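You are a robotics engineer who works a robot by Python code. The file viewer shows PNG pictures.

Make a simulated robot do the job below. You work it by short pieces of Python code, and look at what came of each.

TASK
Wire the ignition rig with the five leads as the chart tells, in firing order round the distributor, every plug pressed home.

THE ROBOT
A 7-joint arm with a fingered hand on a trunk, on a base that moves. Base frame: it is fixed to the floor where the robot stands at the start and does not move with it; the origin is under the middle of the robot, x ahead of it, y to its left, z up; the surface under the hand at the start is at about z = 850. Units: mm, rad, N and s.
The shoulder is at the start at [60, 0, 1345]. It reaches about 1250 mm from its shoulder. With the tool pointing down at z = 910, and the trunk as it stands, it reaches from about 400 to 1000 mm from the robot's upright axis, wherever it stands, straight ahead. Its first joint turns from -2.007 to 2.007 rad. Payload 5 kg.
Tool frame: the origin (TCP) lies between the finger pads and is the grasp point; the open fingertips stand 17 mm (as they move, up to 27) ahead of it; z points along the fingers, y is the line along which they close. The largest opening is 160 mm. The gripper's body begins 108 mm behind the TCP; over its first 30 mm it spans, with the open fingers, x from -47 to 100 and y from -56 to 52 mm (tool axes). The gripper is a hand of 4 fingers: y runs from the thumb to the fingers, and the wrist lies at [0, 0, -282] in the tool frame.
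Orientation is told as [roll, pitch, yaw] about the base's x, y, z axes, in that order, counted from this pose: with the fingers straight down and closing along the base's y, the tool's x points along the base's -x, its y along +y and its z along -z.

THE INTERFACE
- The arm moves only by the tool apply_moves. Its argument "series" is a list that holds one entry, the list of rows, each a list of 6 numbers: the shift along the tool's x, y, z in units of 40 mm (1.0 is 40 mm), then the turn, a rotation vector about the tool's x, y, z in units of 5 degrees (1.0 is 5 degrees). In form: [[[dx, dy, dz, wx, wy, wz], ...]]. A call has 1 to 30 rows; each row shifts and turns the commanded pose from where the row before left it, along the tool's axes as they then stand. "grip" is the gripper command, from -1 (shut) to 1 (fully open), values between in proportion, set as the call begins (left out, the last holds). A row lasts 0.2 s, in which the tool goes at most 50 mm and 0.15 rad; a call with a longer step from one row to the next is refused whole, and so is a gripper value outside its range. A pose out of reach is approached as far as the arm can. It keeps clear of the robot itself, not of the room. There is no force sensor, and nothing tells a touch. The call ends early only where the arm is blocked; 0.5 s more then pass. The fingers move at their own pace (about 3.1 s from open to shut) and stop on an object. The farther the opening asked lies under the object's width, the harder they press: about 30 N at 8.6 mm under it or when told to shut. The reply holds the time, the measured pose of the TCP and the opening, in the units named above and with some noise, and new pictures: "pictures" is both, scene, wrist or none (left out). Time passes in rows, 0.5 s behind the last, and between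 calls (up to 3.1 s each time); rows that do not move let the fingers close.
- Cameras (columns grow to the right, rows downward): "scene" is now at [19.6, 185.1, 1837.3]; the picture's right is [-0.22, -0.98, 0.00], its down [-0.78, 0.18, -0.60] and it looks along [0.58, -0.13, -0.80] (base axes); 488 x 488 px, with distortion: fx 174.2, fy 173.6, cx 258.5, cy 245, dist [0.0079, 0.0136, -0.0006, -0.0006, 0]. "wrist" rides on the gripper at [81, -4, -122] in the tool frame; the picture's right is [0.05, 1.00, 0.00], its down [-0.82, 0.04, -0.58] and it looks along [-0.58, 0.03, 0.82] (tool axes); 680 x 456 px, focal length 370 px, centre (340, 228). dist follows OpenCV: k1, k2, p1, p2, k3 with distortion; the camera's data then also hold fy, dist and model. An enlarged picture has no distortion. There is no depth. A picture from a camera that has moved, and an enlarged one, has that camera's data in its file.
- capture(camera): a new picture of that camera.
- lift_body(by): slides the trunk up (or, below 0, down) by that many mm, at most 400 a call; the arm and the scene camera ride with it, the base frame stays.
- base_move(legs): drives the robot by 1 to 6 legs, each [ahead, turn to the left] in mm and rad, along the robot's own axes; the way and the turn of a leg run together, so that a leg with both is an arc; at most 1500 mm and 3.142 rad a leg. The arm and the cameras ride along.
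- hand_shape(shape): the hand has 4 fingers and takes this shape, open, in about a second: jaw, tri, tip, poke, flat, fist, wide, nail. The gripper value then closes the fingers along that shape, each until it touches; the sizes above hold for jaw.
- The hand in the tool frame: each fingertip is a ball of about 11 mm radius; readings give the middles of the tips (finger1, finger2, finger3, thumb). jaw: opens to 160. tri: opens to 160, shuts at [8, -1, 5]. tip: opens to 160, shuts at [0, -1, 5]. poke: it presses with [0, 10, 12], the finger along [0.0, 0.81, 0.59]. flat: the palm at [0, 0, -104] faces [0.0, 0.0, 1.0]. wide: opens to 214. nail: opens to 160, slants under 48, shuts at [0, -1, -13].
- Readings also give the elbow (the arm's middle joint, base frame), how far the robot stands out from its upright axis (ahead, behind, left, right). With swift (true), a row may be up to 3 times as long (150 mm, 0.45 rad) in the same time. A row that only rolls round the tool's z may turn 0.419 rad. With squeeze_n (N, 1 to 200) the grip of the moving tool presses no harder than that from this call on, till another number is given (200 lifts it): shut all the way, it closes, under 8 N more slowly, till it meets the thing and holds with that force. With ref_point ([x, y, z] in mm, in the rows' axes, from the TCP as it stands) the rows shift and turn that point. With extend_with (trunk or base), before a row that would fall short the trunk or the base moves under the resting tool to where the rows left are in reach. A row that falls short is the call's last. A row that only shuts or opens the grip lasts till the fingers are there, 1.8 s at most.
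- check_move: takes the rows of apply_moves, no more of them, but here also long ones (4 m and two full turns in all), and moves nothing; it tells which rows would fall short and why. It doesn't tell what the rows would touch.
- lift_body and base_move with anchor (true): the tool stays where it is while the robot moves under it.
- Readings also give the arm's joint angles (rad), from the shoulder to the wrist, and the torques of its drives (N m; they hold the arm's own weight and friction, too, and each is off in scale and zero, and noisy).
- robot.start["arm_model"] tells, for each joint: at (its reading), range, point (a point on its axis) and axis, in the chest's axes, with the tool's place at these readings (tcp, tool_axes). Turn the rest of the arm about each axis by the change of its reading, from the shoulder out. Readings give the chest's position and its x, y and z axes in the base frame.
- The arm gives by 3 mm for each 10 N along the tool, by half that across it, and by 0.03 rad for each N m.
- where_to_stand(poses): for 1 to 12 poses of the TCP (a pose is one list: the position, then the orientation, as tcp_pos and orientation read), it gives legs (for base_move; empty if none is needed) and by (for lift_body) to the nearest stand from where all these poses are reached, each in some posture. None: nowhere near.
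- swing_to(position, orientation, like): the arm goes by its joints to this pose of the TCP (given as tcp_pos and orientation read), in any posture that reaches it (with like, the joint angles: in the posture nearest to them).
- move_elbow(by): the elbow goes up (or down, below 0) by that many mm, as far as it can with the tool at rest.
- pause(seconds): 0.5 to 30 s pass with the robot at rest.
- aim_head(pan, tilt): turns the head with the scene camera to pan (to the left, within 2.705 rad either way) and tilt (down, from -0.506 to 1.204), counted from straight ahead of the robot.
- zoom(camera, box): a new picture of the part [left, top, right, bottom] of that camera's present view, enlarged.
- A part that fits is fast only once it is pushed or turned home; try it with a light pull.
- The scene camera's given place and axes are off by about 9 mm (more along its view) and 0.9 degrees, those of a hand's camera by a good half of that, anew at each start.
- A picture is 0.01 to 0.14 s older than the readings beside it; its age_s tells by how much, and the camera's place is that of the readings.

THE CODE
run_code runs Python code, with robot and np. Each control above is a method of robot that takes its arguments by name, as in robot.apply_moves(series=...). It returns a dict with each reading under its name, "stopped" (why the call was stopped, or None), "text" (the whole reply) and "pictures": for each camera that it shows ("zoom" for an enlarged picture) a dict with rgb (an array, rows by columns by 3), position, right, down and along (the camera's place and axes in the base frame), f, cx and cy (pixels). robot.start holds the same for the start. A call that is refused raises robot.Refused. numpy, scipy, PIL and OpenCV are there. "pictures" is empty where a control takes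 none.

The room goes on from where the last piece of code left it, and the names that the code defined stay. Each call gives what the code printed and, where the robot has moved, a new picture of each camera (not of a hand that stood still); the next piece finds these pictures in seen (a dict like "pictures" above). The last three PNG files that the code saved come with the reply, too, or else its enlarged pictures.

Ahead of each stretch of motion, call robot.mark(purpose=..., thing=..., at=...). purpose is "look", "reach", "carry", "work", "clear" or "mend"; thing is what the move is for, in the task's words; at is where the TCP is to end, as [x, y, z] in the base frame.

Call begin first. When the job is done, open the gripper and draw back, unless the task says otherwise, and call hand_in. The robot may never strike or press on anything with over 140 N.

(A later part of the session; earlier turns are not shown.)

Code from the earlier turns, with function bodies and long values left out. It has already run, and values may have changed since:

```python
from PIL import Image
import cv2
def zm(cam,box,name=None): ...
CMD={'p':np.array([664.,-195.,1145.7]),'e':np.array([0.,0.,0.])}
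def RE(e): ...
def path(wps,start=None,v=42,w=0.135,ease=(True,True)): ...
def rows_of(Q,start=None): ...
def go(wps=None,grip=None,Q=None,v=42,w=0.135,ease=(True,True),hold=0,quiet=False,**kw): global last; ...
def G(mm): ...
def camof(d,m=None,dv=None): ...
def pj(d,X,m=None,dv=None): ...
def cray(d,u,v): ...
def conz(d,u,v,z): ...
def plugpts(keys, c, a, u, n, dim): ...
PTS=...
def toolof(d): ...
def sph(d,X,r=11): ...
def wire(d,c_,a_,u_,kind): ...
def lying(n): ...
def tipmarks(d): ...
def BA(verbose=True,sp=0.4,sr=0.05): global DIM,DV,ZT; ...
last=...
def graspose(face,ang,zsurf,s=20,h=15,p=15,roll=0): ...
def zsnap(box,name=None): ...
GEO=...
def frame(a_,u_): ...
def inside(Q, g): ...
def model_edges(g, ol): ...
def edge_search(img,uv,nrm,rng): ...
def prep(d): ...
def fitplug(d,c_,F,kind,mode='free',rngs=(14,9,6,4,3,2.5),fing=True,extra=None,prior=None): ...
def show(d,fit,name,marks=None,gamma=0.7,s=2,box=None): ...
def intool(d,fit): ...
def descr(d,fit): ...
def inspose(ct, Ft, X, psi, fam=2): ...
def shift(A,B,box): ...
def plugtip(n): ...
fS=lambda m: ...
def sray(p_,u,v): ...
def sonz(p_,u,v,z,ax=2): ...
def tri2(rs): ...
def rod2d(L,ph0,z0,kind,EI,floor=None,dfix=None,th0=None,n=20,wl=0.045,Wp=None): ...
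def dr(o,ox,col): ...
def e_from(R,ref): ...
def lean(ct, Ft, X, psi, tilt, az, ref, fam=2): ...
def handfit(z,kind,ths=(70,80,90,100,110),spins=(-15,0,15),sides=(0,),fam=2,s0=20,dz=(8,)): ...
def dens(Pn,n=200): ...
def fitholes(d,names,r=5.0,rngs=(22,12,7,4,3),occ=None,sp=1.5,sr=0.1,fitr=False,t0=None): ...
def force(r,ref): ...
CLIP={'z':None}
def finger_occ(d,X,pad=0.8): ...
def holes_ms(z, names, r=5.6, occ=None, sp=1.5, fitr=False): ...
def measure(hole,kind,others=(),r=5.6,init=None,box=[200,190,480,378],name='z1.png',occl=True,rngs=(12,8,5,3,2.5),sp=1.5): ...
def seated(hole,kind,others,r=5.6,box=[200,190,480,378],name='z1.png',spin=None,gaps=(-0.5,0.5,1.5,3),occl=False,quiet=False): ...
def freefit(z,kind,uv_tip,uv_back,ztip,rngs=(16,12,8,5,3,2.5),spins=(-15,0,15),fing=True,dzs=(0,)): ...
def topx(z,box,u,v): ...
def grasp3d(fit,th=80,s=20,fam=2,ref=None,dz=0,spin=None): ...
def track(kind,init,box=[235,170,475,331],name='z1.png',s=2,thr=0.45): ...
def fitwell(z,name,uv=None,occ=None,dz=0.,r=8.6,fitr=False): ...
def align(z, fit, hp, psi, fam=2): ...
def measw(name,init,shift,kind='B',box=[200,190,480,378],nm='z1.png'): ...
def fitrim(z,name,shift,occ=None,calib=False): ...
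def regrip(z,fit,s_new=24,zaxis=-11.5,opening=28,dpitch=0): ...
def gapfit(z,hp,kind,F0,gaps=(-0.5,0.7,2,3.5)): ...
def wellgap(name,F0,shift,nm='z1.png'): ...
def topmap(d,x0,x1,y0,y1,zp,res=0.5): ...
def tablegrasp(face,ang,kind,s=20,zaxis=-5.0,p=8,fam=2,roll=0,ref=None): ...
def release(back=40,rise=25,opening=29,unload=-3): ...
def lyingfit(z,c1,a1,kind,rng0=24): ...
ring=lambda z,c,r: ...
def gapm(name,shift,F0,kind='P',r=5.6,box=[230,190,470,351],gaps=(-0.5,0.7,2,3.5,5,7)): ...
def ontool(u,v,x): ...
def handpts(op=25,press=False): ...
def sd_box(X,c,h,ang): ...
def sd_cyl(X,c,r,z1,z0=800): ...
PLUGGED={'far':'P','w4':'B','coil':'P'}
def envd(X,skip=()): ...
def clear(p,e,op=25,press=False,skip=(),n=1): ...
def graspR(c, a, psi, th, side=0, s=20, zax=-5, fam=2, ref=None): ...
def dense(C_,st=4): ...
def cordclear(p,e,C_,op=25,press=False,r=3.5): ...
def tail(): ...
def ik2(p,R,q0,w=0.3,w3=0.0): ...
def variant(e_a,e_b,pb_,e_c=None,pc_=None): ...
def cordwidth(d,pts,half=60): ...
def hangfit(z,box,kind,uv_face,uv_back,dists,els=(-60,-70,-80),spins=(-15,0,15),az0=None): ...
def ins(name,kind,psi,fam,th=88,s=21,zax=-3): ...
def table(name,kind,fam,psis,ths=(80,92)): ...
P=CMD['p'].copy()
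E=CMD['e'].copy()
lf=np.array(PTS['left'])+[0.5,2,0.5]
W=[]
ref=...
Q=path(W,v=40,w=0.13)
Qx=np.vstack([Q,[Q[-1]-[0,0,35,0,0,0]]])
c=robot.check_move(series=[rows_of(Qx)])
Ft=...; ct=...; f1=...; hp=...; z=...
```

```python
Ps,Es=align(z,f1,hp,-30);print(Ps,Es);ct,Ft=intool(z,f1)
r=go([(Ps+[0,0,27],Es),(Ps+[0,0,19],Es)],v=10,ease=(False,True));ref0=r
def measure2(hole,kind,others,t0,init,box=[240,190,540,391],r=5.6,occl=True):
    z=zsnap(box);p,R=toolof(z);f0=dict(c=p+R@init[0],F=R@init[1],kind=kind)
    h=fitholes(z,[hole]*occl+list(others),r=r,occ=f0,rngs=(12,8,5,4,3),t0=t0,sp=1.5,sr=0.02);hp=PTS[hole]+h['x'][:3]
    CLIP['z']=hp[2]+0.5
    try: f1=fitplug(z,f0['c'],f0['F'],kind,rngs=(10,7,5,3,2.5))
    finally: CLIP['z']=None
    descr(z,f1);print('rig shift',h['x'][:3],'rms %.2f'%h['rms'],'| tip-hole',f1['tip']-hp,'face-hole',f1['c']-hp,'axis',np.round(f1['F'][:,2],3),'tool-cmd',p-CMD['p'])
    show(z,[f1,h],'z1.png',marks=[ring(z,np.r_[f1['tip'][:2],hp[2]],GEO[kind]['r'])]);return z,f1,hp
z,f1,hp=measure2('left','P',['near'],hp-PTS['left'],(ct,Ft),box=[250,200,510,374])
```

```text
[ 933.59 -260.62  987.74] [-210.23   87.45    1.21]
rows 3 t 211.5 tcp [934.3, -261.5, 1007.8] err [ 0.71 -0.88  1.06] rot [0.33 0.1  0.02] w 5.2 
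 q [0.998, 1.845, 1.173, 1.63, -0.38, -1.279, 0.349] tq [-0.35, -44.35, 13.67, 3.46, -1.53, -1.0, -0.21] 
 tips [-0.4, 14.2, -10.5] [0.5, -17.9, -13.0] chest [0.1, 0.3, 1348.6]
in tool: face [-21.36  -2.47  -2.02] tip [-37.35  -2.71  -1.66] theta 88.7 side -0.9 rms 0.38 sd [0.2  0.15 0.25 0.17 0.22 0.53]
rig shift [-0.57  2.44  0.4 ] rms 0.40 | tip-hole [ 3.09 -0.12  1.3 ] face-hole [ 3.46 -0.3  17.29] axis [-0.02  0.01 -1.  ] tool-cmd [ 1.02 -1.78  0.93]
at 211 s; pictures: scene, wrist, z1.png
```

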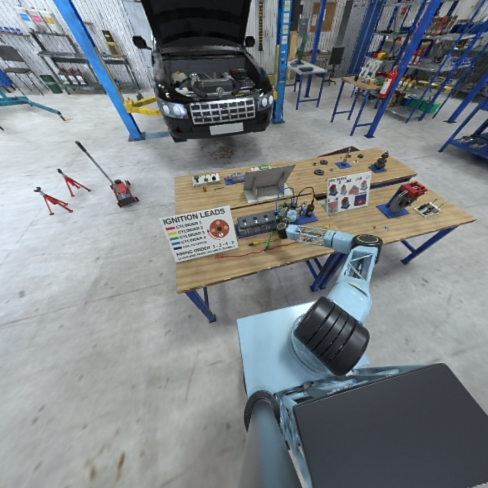

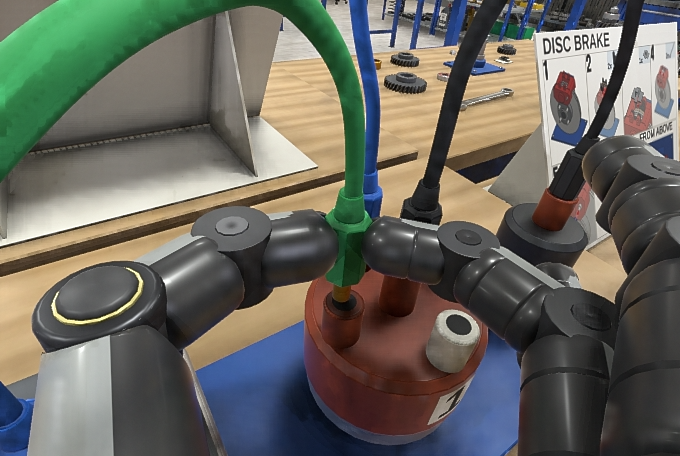

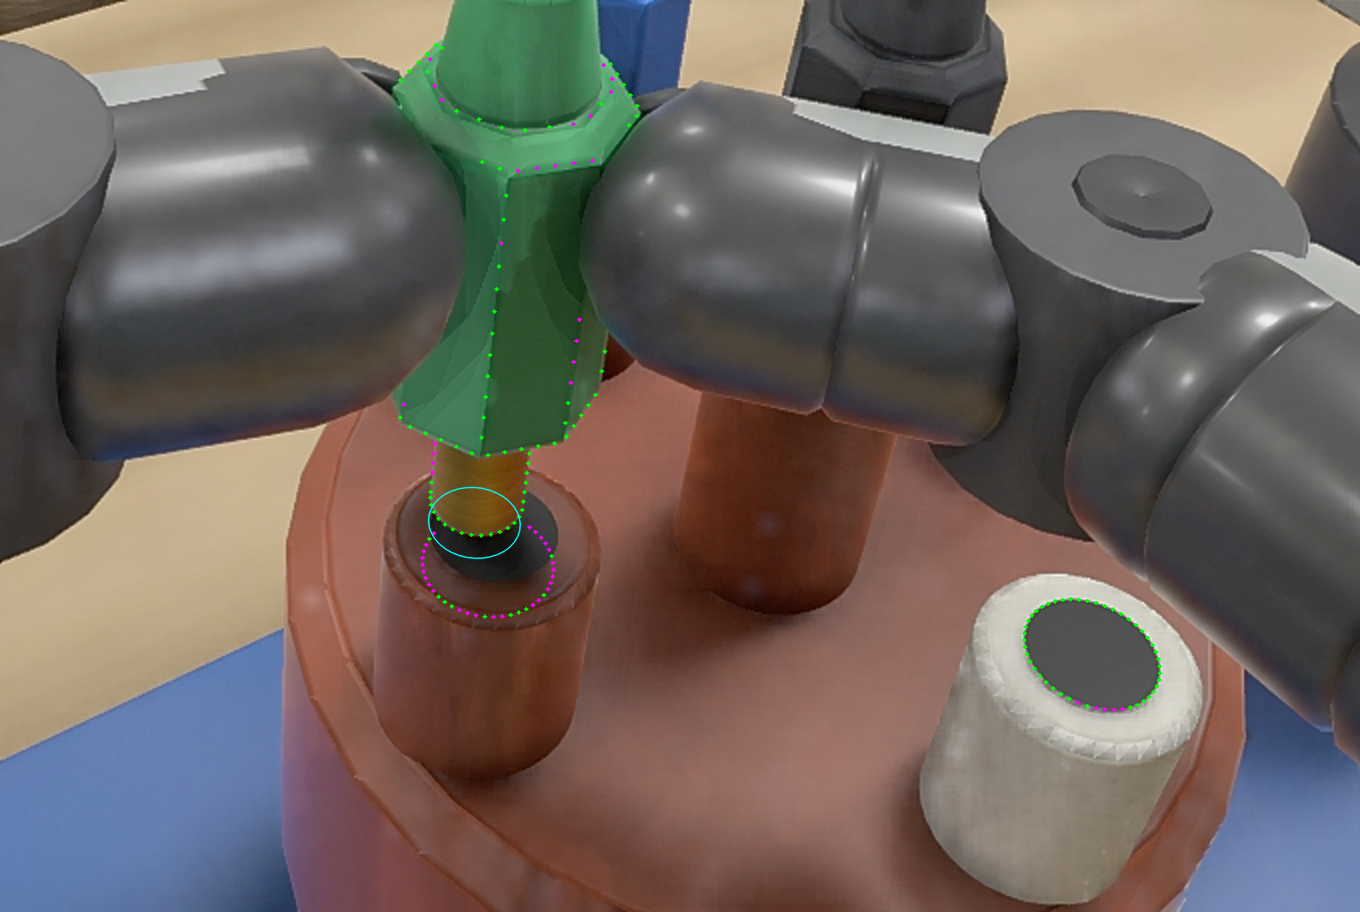

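```python
for nm,t0 in (('near',[0.3,2.5,0]),('left',[1.5,1,0])):
    h=fitholes(z,[nm],r=5.6,occ=f1,rngs=(7,5,4,3),t0=np.array(t0,float),sp=2.5,sr=0.02);print(nm,h['x'],h['rms'])
h=fitholes(z,['left','near'],r=5.6,occ=f1,rngs=(4,3,3),t0=h['x'][:3],sp=2.5,sr=0.001);print(h['x'],h['rms'])
hp=PTS['left']+h['x'][:3];print('tip-hole',f1['tip']-hp)
show(z,[f1,h],'z1.png',marks=[ring(z,np.r_[f1['tip'][:2],hp[2]],4.0)])
```

```text
near [ 1.    0.99  0.05 -0.   -0.   -0.    0.  ] 0.07491680821339824
left [ 1.18  1.1   0.02 -0.   -0.   -0.   -0.  ] 0.037360940698795274
[ 0.8   1.36  0.51  0.   -0.   -0.   -0.  ] 0.16572675223535738
tip-hole [1.73 0.96 1.19]
at 211 s; pictures: z1.png
```

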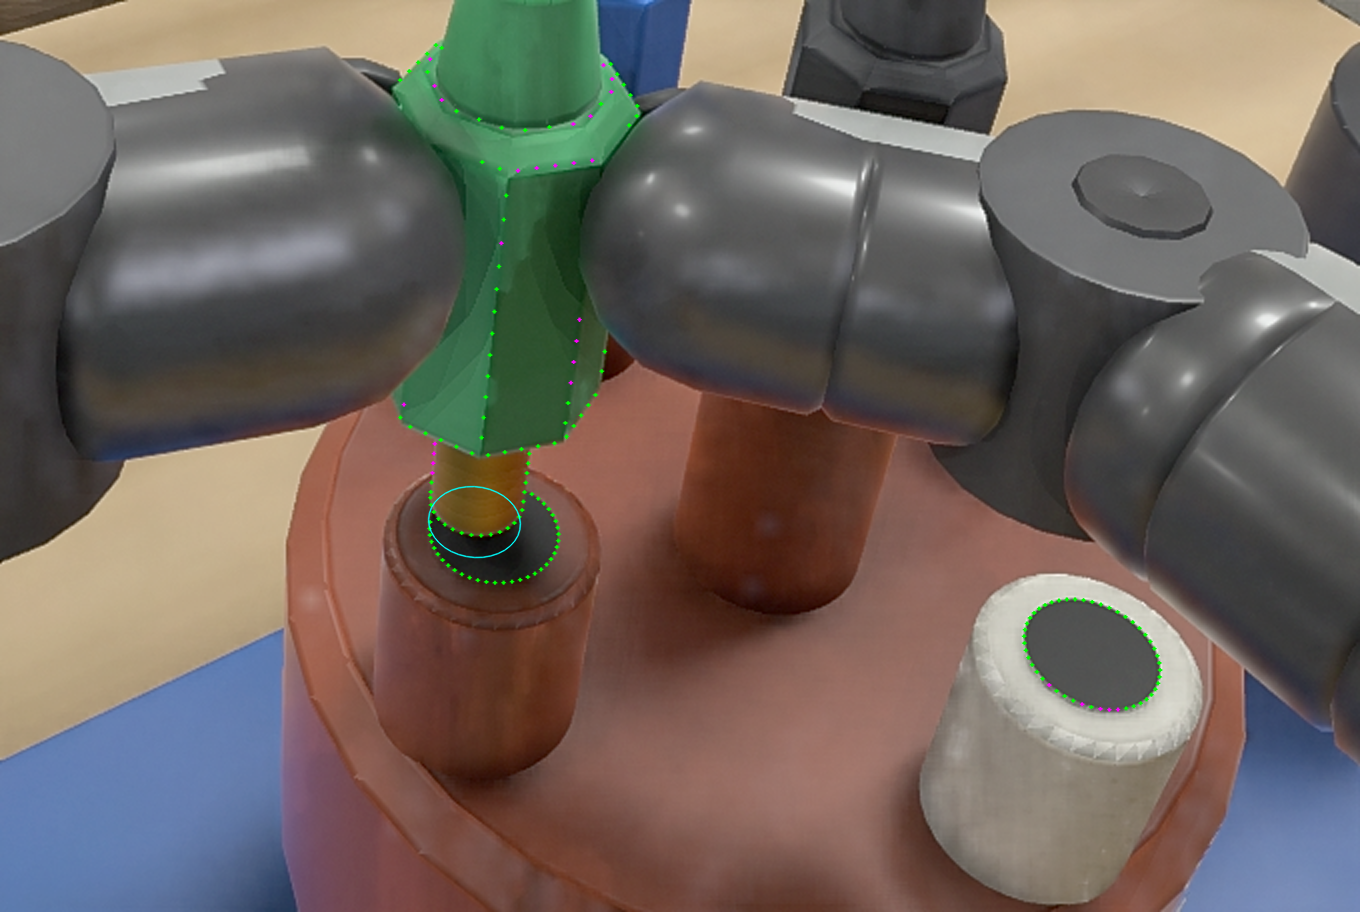

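```python
robot.mark(purpose='work',thing='green lead plug into the left tower',at=[933,-262,989])
ct,Ft=intool(z,f1);shiftD=hp-PTS['left']
P=CMD['p']+[-1.1,-1.3,0];E=CMD['e'].copy();zt=RE(E)[:,2]
r=go(Q=np.array([np.r_[P+[0,0,-d],E] for d in (0.3,2.5,6,10,14,18,21)]),grip=-1,squeeze_n=200)
print('F',force(r,ref0))
def seated2(hole,kind,others,t0,F0,box=[250,215,510,389],gaps=(-0.5,0.7,2,3.5,5,7,10)):
    z=zsnap(box);h=fitholes(z,list(others),r=5.6,rngs=(16,10,6,4,3),t0=t0,sp=1.5,sr=0.001);hp=PTS[hole]+h['x'][:3]
    f1=gapfit(z,hp,kind,F0,gaps=gaps);descr(z,f1)
    print('rig shift',h['x'][:3],'GAP face-hole',f1['c']-hp,'axis',np.round(f1['F'][:,2],3),'tool-cmd',toolof(z)[0]-CMD['p']);show(z,[f1,h],'z1.png',gamma=0.6);return z,f1,hp
z,f1,hp=seated2('left','P',['near'],shiftD,f1['F'])
```

```text
rows 7 t 213.3 tcp [933.7, -262.1, 990.8] err [ 1.21 -0.18  5.06] rot [ 0.34 -0.25 -0.27] w 5.1 
 q [0.974, 1.82, 1.115, 1.607, -0.372, -1.293, 0.421] tq [1.62, -37.26, 9.15, 1.3, 0.51, -0.11, -0.4] 
 tips [-0.4, 14.2, -10.5] [0.5, -17.9, -13.0] chest [-0.7, 1.0, 1348.8]
F [-2.52  2.55  9.26]
numpy/_core/fromnumeric.py:3860: RuntimeWarning: Mean of empty slice.
  return _methods._mean(a, axis=axis, dtype=dtype,
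numpy/_core/_methods.py:144: RuntimeWarning: invalid value encountered in divide
  ret = ret.dtype.type(ret / rcount)
Traceback (most recent call last):
  File "code128", line 10, in <module>
    z,f1,hp=seated2('left','P',['near'],shiftD,f1['F'])
            ~~~~~~~^^^^^^^^^^^^^^^^^^^^^^^^^^^^^^^^^^^^
  File "code128", line 7, in seated2
    z=zsnap(box);h=fitholes(z,list(others),r=5.6,rngs=(16,10,6,4,3),t0=t0,sp=1.5,sr=0.001);hp=PTS[hole]+h['x'][:3]
                   ~~~~~~~~^^^^^^^^^^^^^^^^^^^^^^^^^^^^^^^^^^^^^^^^^^^^^^^^^^^^^^^^^^^^^^^
  File "code39", line 18, in fitholes
    s=least_squares(f,x,loss='cauchy',f_scale=max(0.7,rng/5));x=s.x
ValueError: Residuals are not finite in the initial point.
at 213 s; pictures: scene, wrist, 644_zoom.png
```

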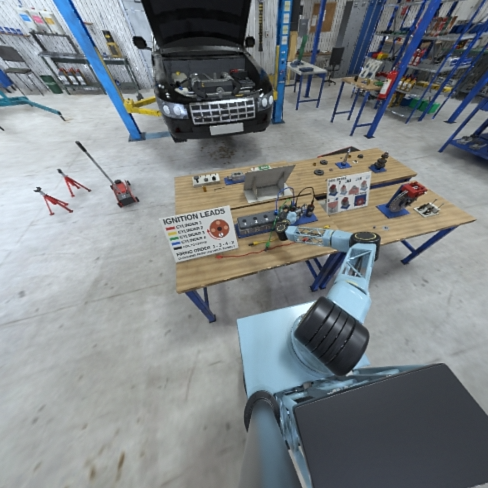

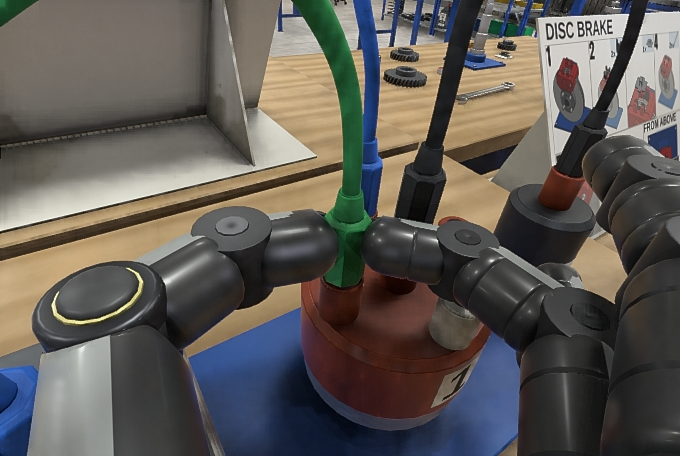

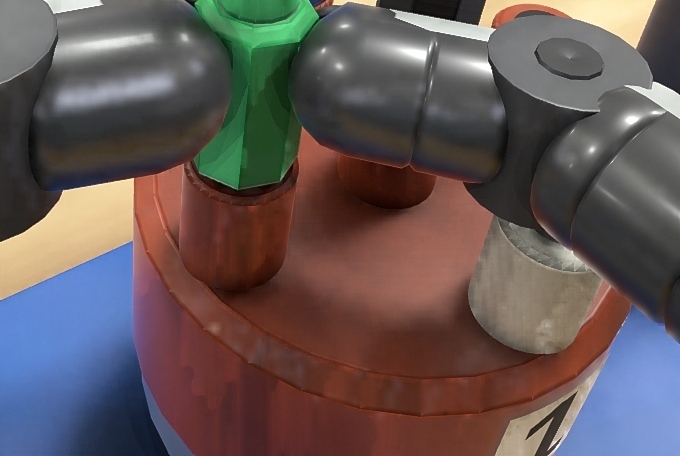

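```python
P=CMD['p'].copy();E=CMD['e'].copy()
r=go(Q=np.array([np.r_[P+[0,0,-d],E] for d in (2,4.5,6.5,7.5)]))
print('F',force(r,ref0))
z,f1,hp=gapm('left',shiftD,f1['F'])
z2=zsnap([290,255,403,331]);show(z2,None,'z2.png',gamma=0.5,s=1)
```

```text
rows 4 t 214.1 tcp [932.3, -262.4, 989.3] err [-0.19 -0.48 11.06] rot [ 0.31 -0.42 -0.1 ] w 5.0 
 q [0.972, 1.824, 1.112, 1.6, -0.379, -1.293, 0.428] tq [1.56, -28.61, 4.15, 1.03, 2.37, 1.04, -0.4] 
 tips [-0.4, 14.2, -10.5] [0.5, -17.9, -13.0] chest [-2.4, 0.6, 1349.2]
F [-2.49  2.26 18.31]
in tool: face [-20.66  -3.    -2.8 ] tip [-36.65  -3.35  -2.57] theta 89.2 side -1.2 rms 0.49 sd [0.08 0.09 0.13 0.24 0.26 0.51]
GAP face-hole [-0.02  0.58 -0.84] axis [-0.02  0.02 -1.  ] tool-cmd [ 0.19 -1.51 10.7 ]
at 214 s; pictures: scene, wrist, z1.png, z2.png
```

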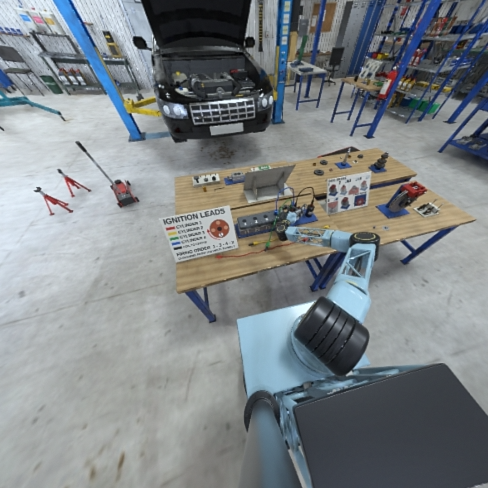

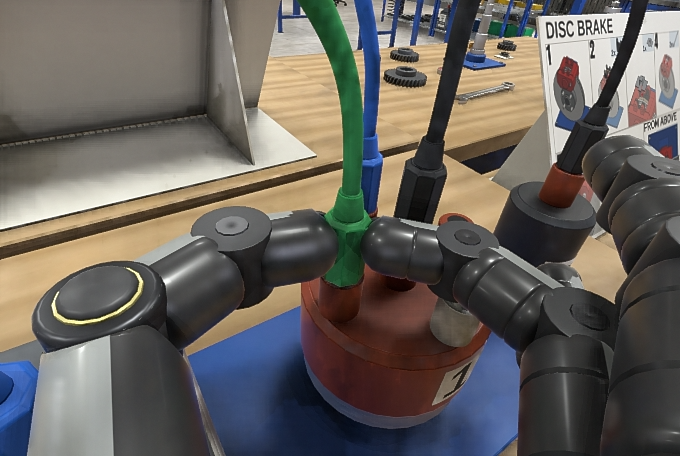

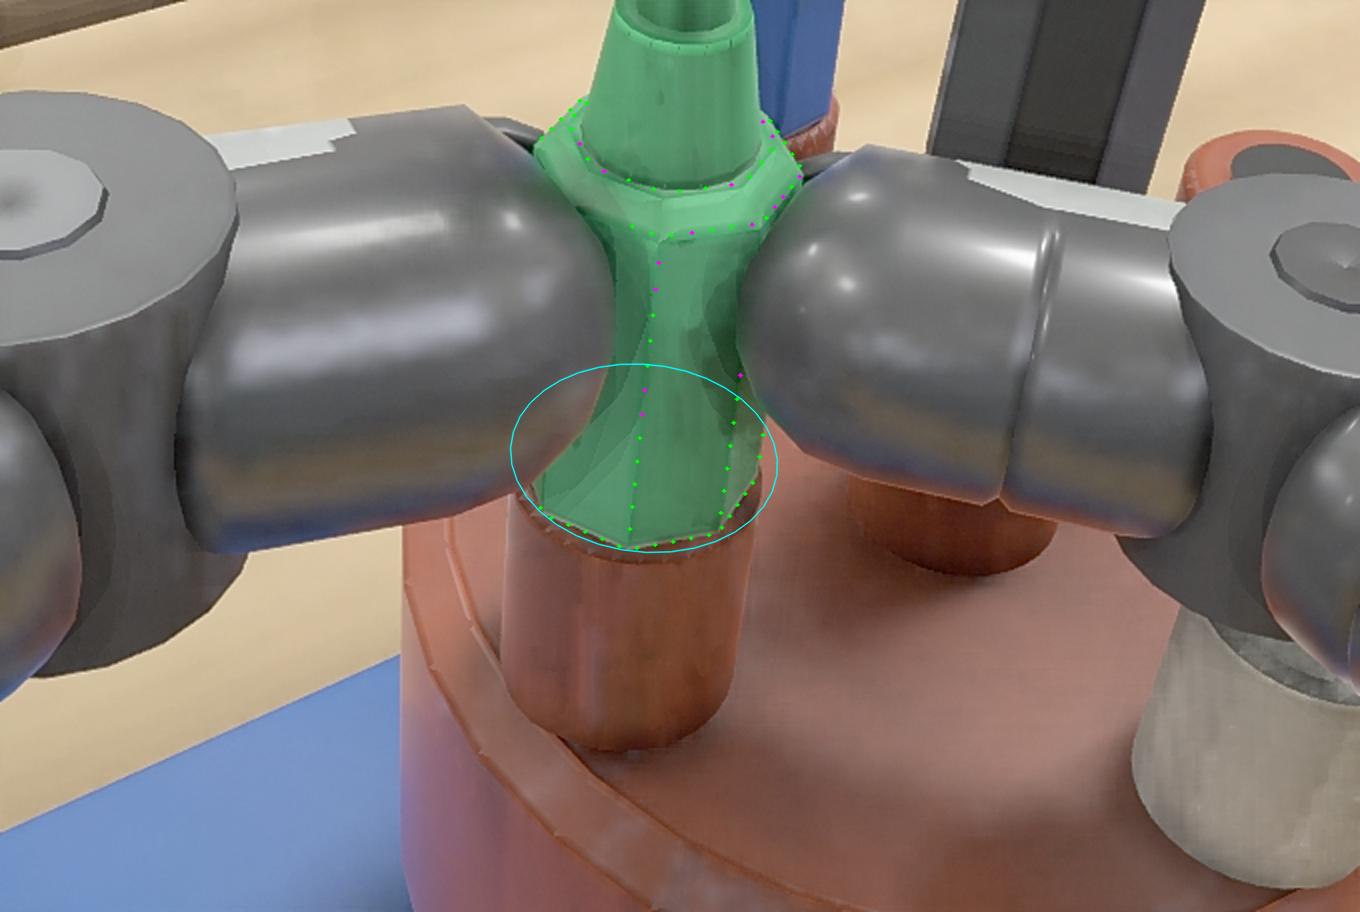

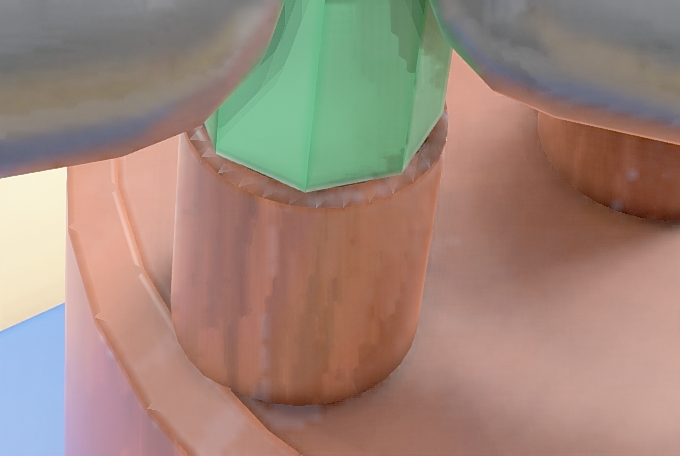

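```python
P=CMD['p'].copy();E=CMD['e'].copy()
r=go(Q=np.array([np.r_[P+[0,0,d],E] for d in (6,11,14,15.5)]))
print('F',force(r,ref0))
z2=zsnap([290,255,403,331]);show(z2,None,'z2.png',gamma=0.5,s=1)
S1=zm('scene',[243,215,298,270])
a=cv2.resize(S1['rgb'],None,fx=2,fy=2,interpolation=cv2.INTER_CUBIC);Image.fromarray((255*(a/255.)**0.7).astype(np.uint8)).save('s.png')
```

```text
rows 4 t 215.3 tcp [932.5, -263.9, 991.7] err [ 0.01 -1.98 -2.04] rot [ 0.45  0.25 -0.33] w 4.3 
 q [0.974, 1.815, 1.112, 1.613, -0.363, -1.295, 0.419] tq [1.7, -54.21, 18.19, 2.12, -3.36, -3.09, -0.35] 
 tips [-0.4, 14.2, -10.5] [0.5, -17.9, -13.0] chest [0.1, -0.7, 1348.7]
F [ 1.46  2.81 -9.89]
at 215 s; pictures: scene, wrist, z2.png, s.png
```

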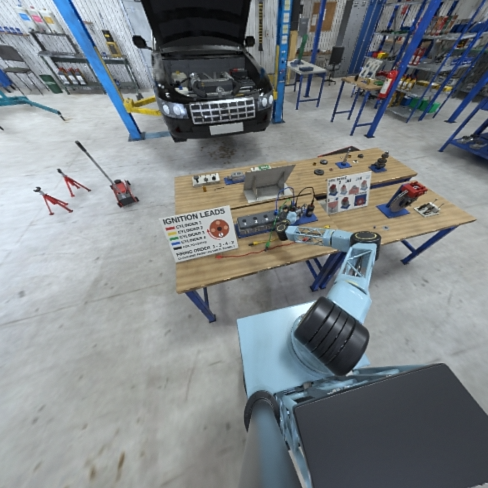

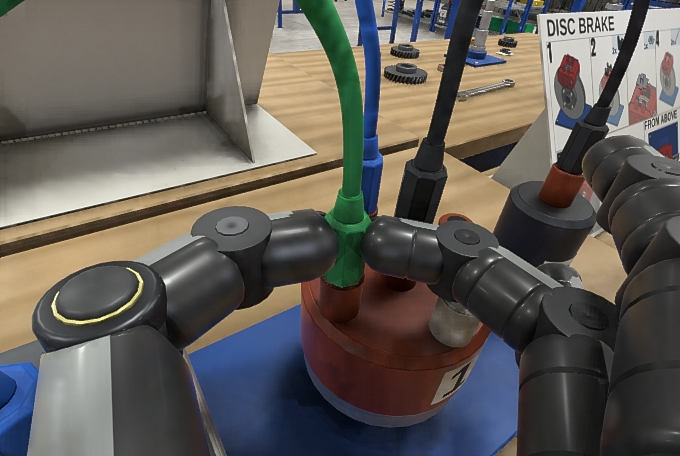

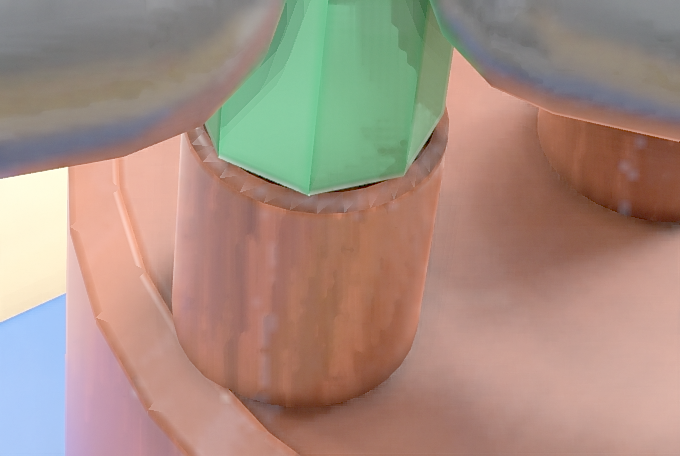

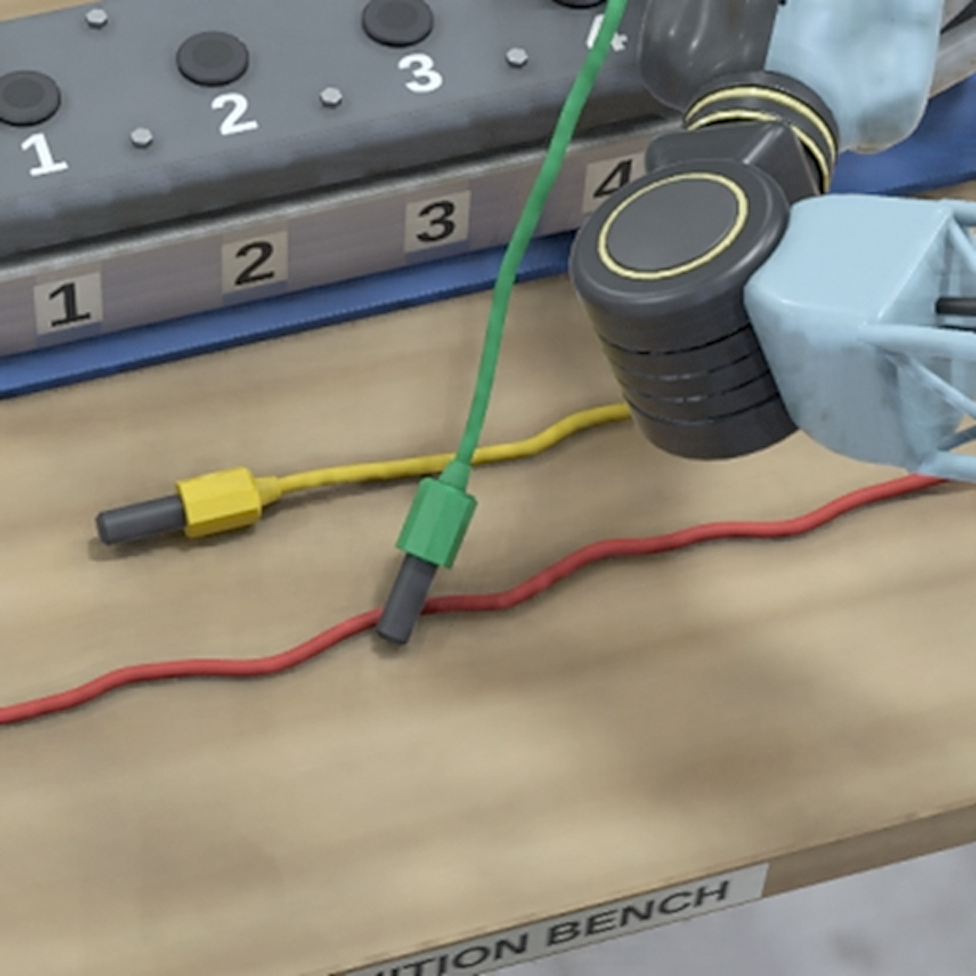

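```python
PLUGGED['left']='P'
T=sonz(S1,391/2,632/2,856.);o,x=sray(S1,449/2,490/2);b_=x@(T-o);disc=b_*b_-((T-o)@(T-o)-63**2);print(T,[o+x*t for t in (b_-np.sqrt(disc),b_+np.sqrt(disc))])
S2=zm('scene',[255,180,325,250],'s.png')
c0=np.array(PTS['left']);nrm=np.cross(T-c0,[0,0,1.]);nrm/=np.linalg.norm(nrm)
CG=[]
for q in [(620,5),(570,120),(520,240),(495,330),(478,420),(460,470)]:
    o,x=sray(S1,q[0]/2,q[1]/2);CG.append(o+x*((c0-o)@nrm)/(x@nrm))
print(np.round(CG))
```

```text
[678.35  -4.91 856.  ] [array([705.19, -33.78, 905.14]), array([726.03, -40.51, 876.69])]
[[ 784. -113. 1070.]
 [ 761.  -89. 1040.]
 [ 738.  -66. 1005.]
 [ 728.  -55.  969.]
 [ 722.  -49.  924.]
 [ 713.  -40.  906.]]
at 215 s; pictures: s.png
```

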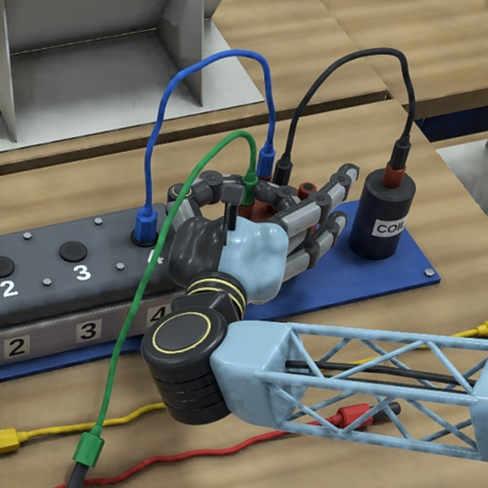

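```python
CG=[]
for q in [(252,170),(252,140),(240,131),(215,150),(190,185),(165,235),(140,290),(115,360),(100,425)]:
    o,x=sray(S2,*q);CG.append(o+x*((c0-o)@nrm)/(x@nrm))
CG=np.array(CG);print(np.round(CG),np.linalg.norm(np.diff(CG,axis=0),axis=1).sum())
CG2=np.array([(930,-261,997),(927,-257,1035),(912,-240,1068),(890,-216,1082),(862,-188,1078),(820,-148,1050),(780,-108,1005),(745,-73,955),(713,-40,906),T])
a=T-np.array([707,-35,903.]);a/=np.linalg.norm(a);c=T-35*a
pg,eg=graspR(c,a,-46,78,0,s=21,zax=-7);print(pg,eg)
P=CMD['p'].copy();E=CMD['e'].copy();zt=RE(E)[:,2];st={'p':P+[0,0,-3.5],'e':E}
W=[(P-zt*14+[0,0,-2],E),(P-zt*68+[0,0,6],E),(np.array([775,-228,1000.]),np.array([-212,76,0.])),(np.array([665,-105,975.]),np.array([-220,52,0.])),(pg-RE(eg)[:,2]*60,eg)]
Q=np.vstack([[np.r_[st['p'],E]]*2,path(W,start=st,v=42,w=0.135)])
for q in Q: print(np.round(q),clear(q[:3],q[3:],24,skip=('left',)),cordclear(q[:3],q[3:],np.vstack([CG,T]),26),cordclear(q[:3],q[3:],CG2,26))
print(len(Q),robot.check_move(series=[rows_of(Q)])['text'][:200])
```

```text
[[ 932. -263. 1008.]
 [ 921. -252. 1058.]
 [ 894. -224. 1095.]
 [ 854. -183. 1112.]
 [ 819. -149. 1105.]
 [ 789. -118. 1078.]
 [ 760.  -88. 1042.]
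 [ 732.  -59.  983.]
 [ 716.  -44.  906.]] 472.93054148516313
[705.16 -36.36 892.32] [-226.22   36.52   -0.16]
[ 932. -262.  990. -210.   87.    1.] (3.4, 'plug_w4', 'th1') (8.8, 'cam0') (-14.8, 'cam0')
[ 932. -262.  990. -210.   87.    1.] (3.4, 'plug_w4', 'th1') (8.8, 'cam0') (-14.8, 'cam0')
[ 920. -255.  992. -210.   87.    1.] (2.8, 'plug_w4', 'th1') (5.7, 'cam0') (-6.7, 'cam0')
[ 898. -238.  998. -210.   87.    1.] (13.8, 'plug_w4', 'th1') (-5.6, 'cam0') (-7.5, 'palm0')
[ 861. -228. 1003. -210.   87.    1.] (42.5, 'plug_w4', 'th0') (7.1, 'cam0') (3.4, 'th2')
[ 820. -228. 1002. -211.   83.    1.] (63.5, 'engine', 'th0') (33.5, 'palm0') (0.4, 'th2')
[ 780. -228. 1000. -212.   77.    0.] (94.0, 'engine', 'th0') (37.4, 'th2') (8.8, 'th1')
[ 742. -217.  997. -213.   71.    0.] (112.5, 'bench', 'sp-300') (32.5, 'th1') (29.5, 'th1')
[ 711. -192.  992. -215.   66.    0.] (110.2, 'bench', 'sp-300') (28.3, 'th1') (43.1, 'th1')
[ 686. -161.  987. -217.   61.    0.] (106.9, 'bench', 'sp-300') (32.4, 'th1') (49.6, 'th0')
[ 668. -125.  980. -219.   55.    0.] (102.5, 'bench', 'sp-300') (32.4, 'th0') (53.1, 'th0')
[ 665.  -86.  970. -221.   49.   -0.] (95.7, 'bench', 'sp-300') (32.1, 'th0') (53.3, 'th0')
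[ 669.  -48.  956. -224.   42.   -0.] (85.3, 'bench', 'sp-300') (39.8, 'th0') (51.4, 'th0')
[ 675.  -23.  946. -225.   38.   -0.] (77.3, 'bench', 'sp-300') (48.6, 'th0') (53.6, 'th0')
[ 680.  -11.  941. -226.   37.   -0.] (73.3, 'bench', 'sp-300') (54.8, 'th0') (56.6, 'th0')
15 every row is in reach
fingertips at the last pose, as now bent (base frame): [[631.0, -96.0, 956.0], [667.0, -16.0, 950.0], [597.0, -62.0, 920.0], [688.0, 6.0, 952.0]]
at 215 s; pictures: scene, wrist
```

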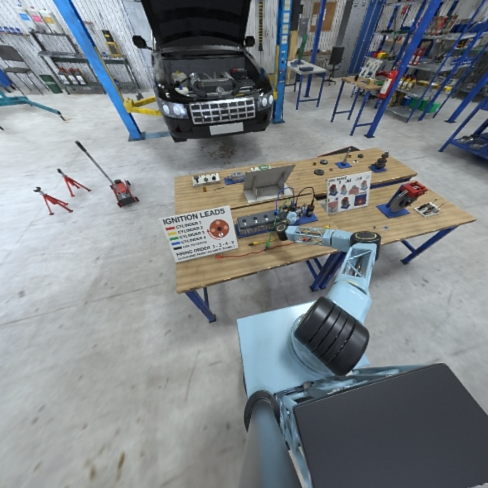

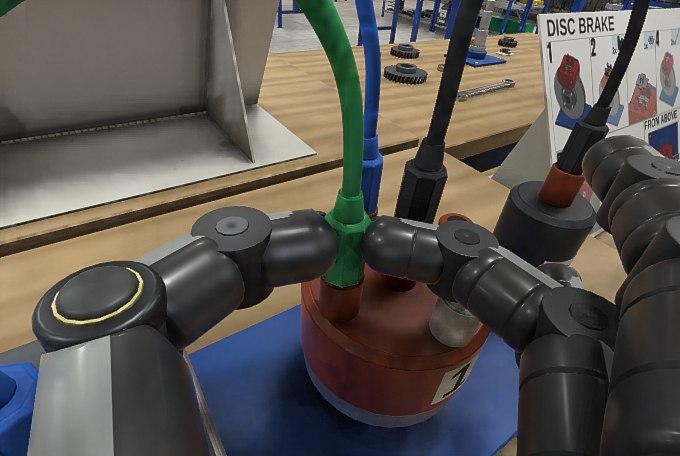

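```python
W=[(P-zt*14+[0,0,-2],E),(P-zt*62+[-2,-6,2],E),(np.array([785,-243,995.]),np.array([-212,78,0.])),(np.array([665,-110,975.]),np.array([-220,52,0.])),(pg-RE(eg)[:,2]*58,eg)]
Q=np.vstack([[np.r_[st['p'],E]]*2,path(W,start=st,v=42,w=0.135)])
print(min(clear(q[:3],q[3:],26,skip=('left',)) for q in Q[3:]))
robot.mark(purpose='reach',thing='green lead, boot for cylinder 3',at=[float(x) for x in pg])
r=go(Q=Q,grip=G(29))
```

```text
(17.2, 'plug_w4', 'th1')
rows 15 t 218.7 tcp [679.9, -13.4, 940.3] err [-1.28 -1.87  1.37] rot [-0.2  -0.09  0.02] w 28.8 
 q [0.806, 1.731, 1.269, 2.119, 0.745, -1.77, 0.59] tq [-0.48, -37.53, 13.06, 4.46, -0.73, -0.99, -0.21] 
 tips [0.0, 24.8, -12.1] [-0.1, -26.7, -13.9] chest [0.9, 0.7, 1347.4]
at 219 s; pictures: scene, wrist
```

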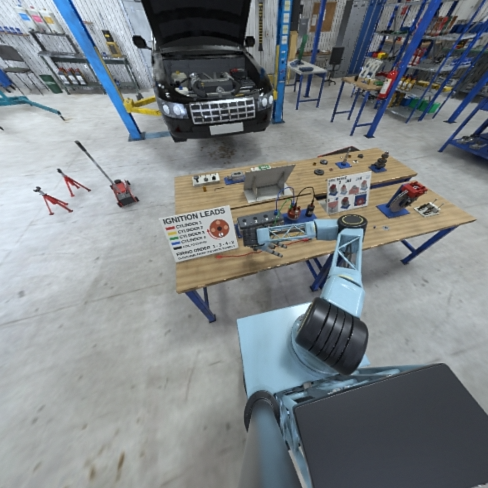

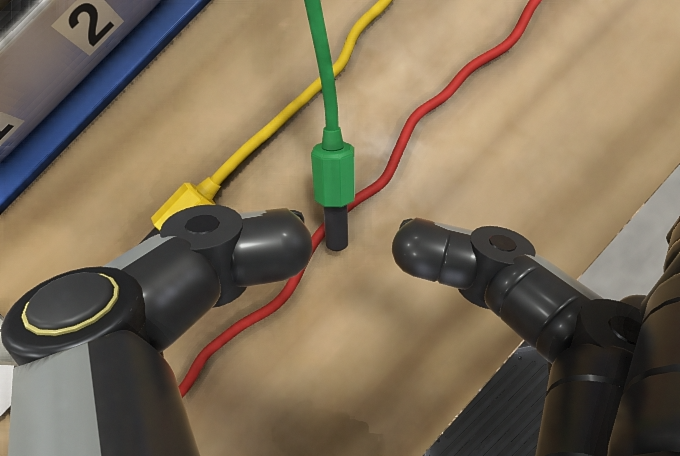

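```python
box=[230,115,450,262];z=zsnap(box)
f1=freefit(z,'B',topx(z,box,337,243),topx(z,box,333,149),856.,dzs=(0,-2,3));show(z,f1,'z1.png',s=1)
c=f1['c'];a=f1['F'][:,2]
for th in (78,84):
  for dsp in (0,-8,8):
    gp,ge=grasp3d(f1,th=th,s=21,fam=2,dz=5,spin=f1['spin']*0+dsp);print(th,dsp,np.round(gp),np.round(ge),clear(gp,ge,33,n=2),clear(gp,ge,13,True))
```

```text
face [699.23 -22.9  876.44] tip [677.35  -4.39 856.35] az 139.8 el -35.0 spin 7.9 rms 0.29 sd [0.03 0.03 0.33 0.22 0.25 0.2 ]
78 0 [713. -37. 881.] [-220.   23.    0.] [(22.0, 'bench', 'sp-300'), (93.8, 'plate', 'th0')] (4.5, 'bench', 'sp-300')
78 -8 [714. -36. 881.] [-216.   23.   -7.] [(7.4, 'bench', 'sp-300'), (100.4, 'plate', 'th0')] (-6.8, 'bench', 'sp-300')
78 8 [712. -38. 881.] [-225.   23.    7.] [(27.5, 'bench', 'th0'), (87.6, 'plate', 'th0')] (15.8, 'bench', 'sp-300')
84 0 [714. -38. 882.] [-220.   29.    0.] [(19.1, 'bench', 'sp-300'), (94.3, 'plate', 'th0')] (2.5, 'bench', 'sp-300')
84 -8 [715. -37. 881.] [-216.   29.   -7.] [(4.5, 'bench', 'sp-300'), (101.0, 'plate', 'th0')] (-8.7, 'bench', 'sp-300')
84 8 [713. -39. 882.] [-225.   29.    7.] [(27.5, 'bench', 'th0'), (88.1, 'plate', 'th0')] (13.8, 'bench', 'sp-300')
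at 219 s; pictures: z1.png
```

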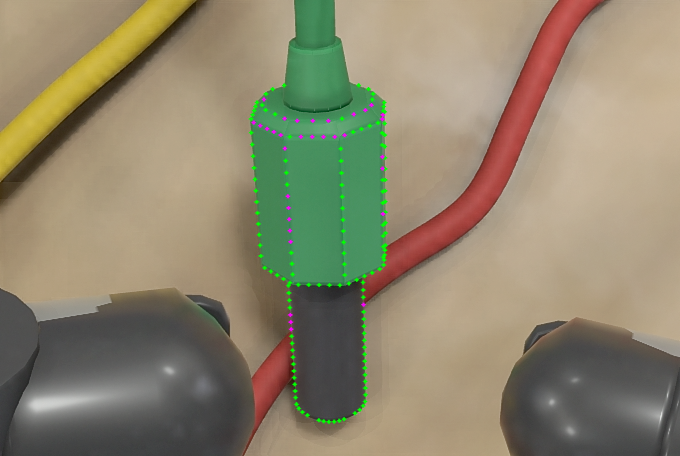

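```python
gp,ge=grasp3d(f1,th=80,s=21,fam=2,dz=6,spin=26);print(gp,ge,clear(gp,ge,33,n=2))
YB=np.array([[752.5,98,861],[752.5,63,861],[754,35,861]]);print('yellow boot',cordclear(gp,ge,YB,33,r=12))
off=toolof(z)[0]-CMD['p'];print(off)
gp=gp-off*0.5
Q=path([(gp-RE(ge)[:,2]*30,ge),(gp,ge)],v=20);print(robot.check_move(series=[rows_of(Q)])['text'][:100],[cordclear(q[:3],q[3:],np.array([c-a*28,c]),33,r=12)[0] for q in Q])
robot.mark(purpose='reach',thing='green lead, boot for cylinder 3',at=[float(x) for x in gp])
r=go(Q=Q,grip=G(34))
z=zsnap([235,170,475,331]);f2=fitplug(z,f1['c'],f1['F'],'B',rngs=(18,12,8,5,3,2.5));descr(z,f2);ct,Ft=intool(z,f2);t_=ct[0]/Ft[0,2];print('s',t_,'axis at pinch',ct-Ft[:,2]*t_);show(z,f2,'z1.png',marks=tipmarks(z),s=1)
```

```text
[710.47 -38.61 883.3 ] [-235.88   27.96   21.03] [(19.4, 'bench', 'th0'), (68.1, 'plate', 'th1')]
yellow boot (11.9, 'th1')
[-0.01 -2.1   0.91]
every row is in reach
fingertips at the last pose, as now bent (base frame): [[635.0, -115.0, 952.0] [53.0, 47.7, 39.5, 28.9, 14.4, 6.8, 4.7]
rows 7 t 220.4 tcp [712.0, -39.6, 882.4] err [ 1.53 -2.04 -0.45] rot [-0.22 -0.26  0.04] w 32.2 
 q [0.572, 1.597, 1.115, 1.691, 1.241, -1.681, 0.503] tq [-0.73, -45.46, 12.71, -0.25, -0.44, -1.54, -0.24] 
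 tips [0.0, 27.8, -11.5] [0.4, -28.8, -14.0] chest [-0.4, 0.6, 1348.8]
in tool: face [-21.75  -2.39  -3.94] tip [-56.24  -2.36   2.  ] theta 80.2 side 0.1 rms 0.26 sd [0.09 0.04 0.17 0.19 0.16 0.18]
s 22.066216483411843 axis at pinch [ 0.   -2.42 -7.68]
at 220 s; pictures: scene, wrist, z1.png
```

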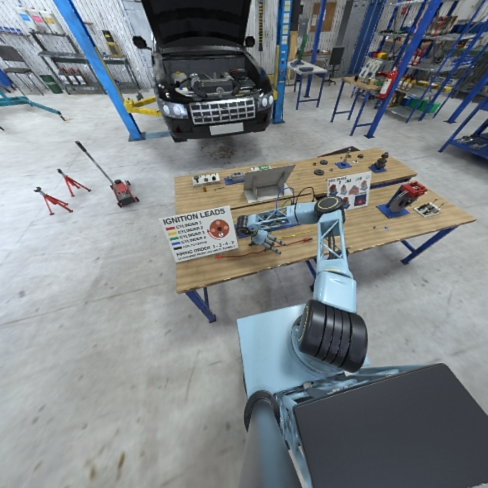

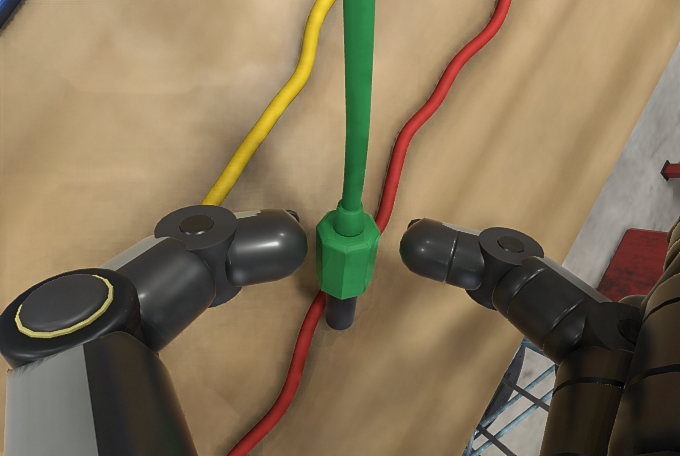

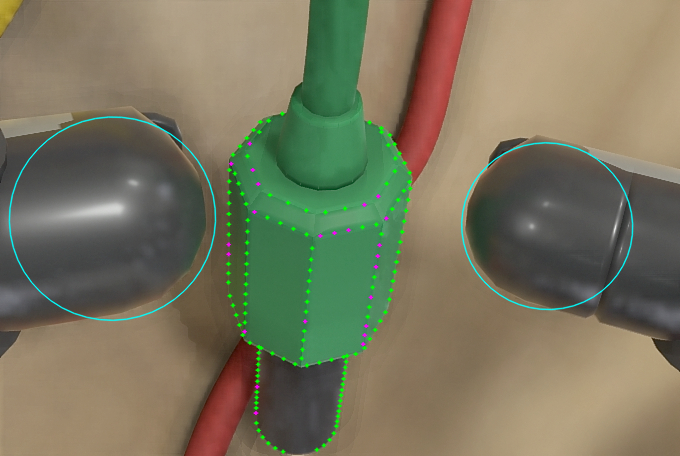

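```python
print(last['elbow'])
robot.mark(purpose='carry',thing='green lead, boot for cylinder 3',at=[918,-68,1025])
P=CMD['p'].copy();E=CMD['e'].copy()
Q=np.vstack([[np.r_[P,E]]*5,[np.r_[P+[0.2*d,-0.1*d,d],E] for d in (3,9,18,30,42,50)]])
r=go(Q=Q,grip=-1,squeeze_n=8)
z,f1=track('B',(ct+[0,0,2],Ft),s=1,box=[225,180,485,354])
```

```text
[500.0, -236.6, 1314.6]
rows 11 t 223.8 tcp [720.6, -44.9, 934.7] err [ 0.13 -2.34  1.85] rot [-0.    0.17 -0.09] w 16.6 
 q [0.588, 1.527, 1.157, 1.71, 1.304, -1.707, 0.464] tq [-1.4, -44.97, 13.01, -1.72, -0.42, -1.67, -0.13] 
 tips [0.0, 18.0, -12.0] [0.2, -21.7, -14.2] chest [-0.6, 0.7, 1348.8]
in tool: face [-22.52  -1.81  -3.15] tip [-56.79  -1.84   3.99] theta 78.2 side -0.1 rms 0.21 sd [0.11 0.03 0.2  0.23 0.19 0.22]
 pinch at s=23.0 axis z=-7.8 width 16.6
at 224 s; pictures: scene, wrist, z1.png
```

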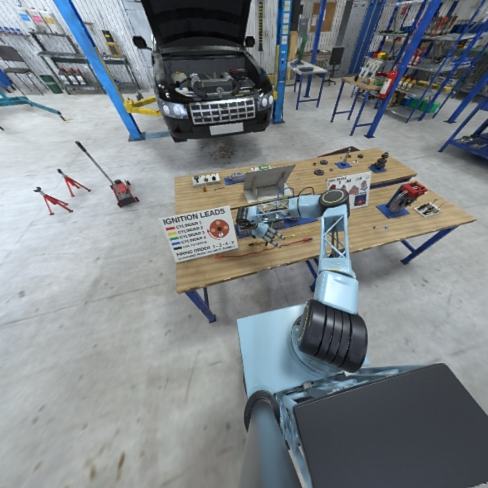

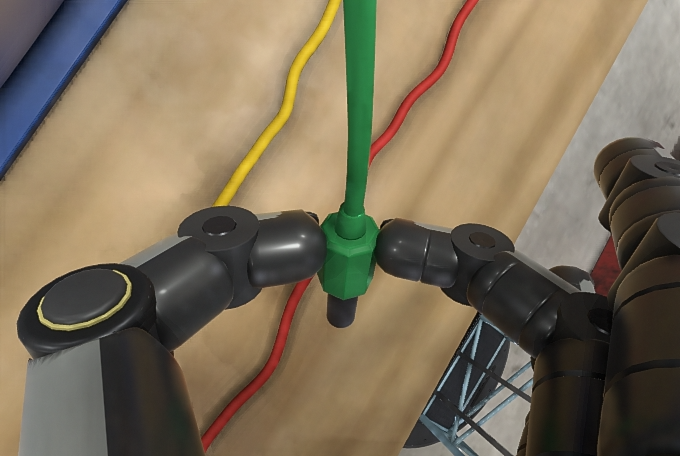

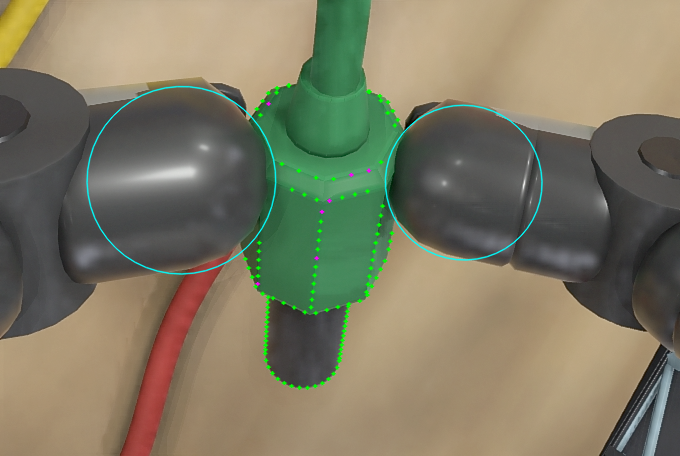

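```python
ct,Ft=intool(z,f1);w3=np.array(PTS['w3'])+[0.5,2,0]
ph,eh=inspose(ct,Ft,w3+[0,0,53],-45);print(ph,eh);E=CMD['e'].copy()
W=[(np.array([775,-52,1005.]),E+(eh-E)*0.4),(np.array([860,-62,1040.]),E+(eh-E)*0.85),(ph,eh)]
Q=path(W,v=36,w=0.12);Qx=np.vstack([Q,[Q[-1]-[0,0,35,0,0,0]],[Q[-1]-[0,0,65,0,0,0]]]);c=robot.check_move(series=[rows_of(Qx)]);print(len(Q),[clear(q[:3],q[3:],16,True)[0] for q in Q],[round((q[:3]+RE(q[3:])@(ct+Ft[:,2]*35))[2]) for q in Q],c['text'][:200])
if 'every row' in c['text']:
    r=go(Q=Q,grip=-1,squeeze_n=16)
    z,f1=track('B',(ct,Ft),s=1,box=[225,180,485,354]);ct,Ft=intool(z,f1)
    z,f1,hp=measw('w3',(ct,Ft),np.array([0.5,2,0]),box=[200,200,500,401])
```

```text
[ 922.88  -72.3  1023.23] [-225.     78.23    0.05]
11 [75.4, 75.3, 78.4, 78.1, 76.6, 78.0, 81.1, 84.5, 75.7, 52.7, 42.2] [911, 926, 943, 957, 966, 975, 982, 985, 980, 971, 967] every row is in reach
fingertips at the last pose, as now bent (base frame): [[860.0, -149.0, 988.0], [902.0, -78.0, 961.0], [850.0, -142.0, 929.0], [929.0, -48.0, 962.0]]
rows 11 t 226.5 tcp [922.6, -74.8, 1026.3] err [-0.28 -2.5   3.07] rot [-0.05 -0.16 -0.01] w 14.6 
 q [0.412, 1.44, 0.845, 1.609, 0.497, -1.66, 0.771] tq [-0.26, -50.7, 10.48, -5.6, -1.2, -1.9, -0.27] 
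 tips [0.5, 16.3, -11.8] [0.4, -20.9, -13.8] chest [0.1, 0.8, 1346.6]
in tool: face [-22.55  -1.95  -3.14] tip [-56.87  -2.02   3.76] theta 78.6 side -0.1 rms 0.26 sd [0.1  0.12 0.23 0.11 0.09 0.38]
 pinch at s=23.0 axis z=-7.7 width 14.6
in tool: face [-22.55  -1.95  -3.13] tip [-56.86  -2.     3.76] theta 78.6 side -0.1 rms 0.28 sd [0.11 0.14 0.26 0.13 0.11 0.48]
rim shift [0.75 2.31 0.69] rms 0.06 face-hole [-0.8  -2.39 54.94] axis [-0.    0.01 -1.  ] tool-cmd [-0.72 -2.14  2.68]
at 227 s; pictures: scene, wrist, z1.png
```

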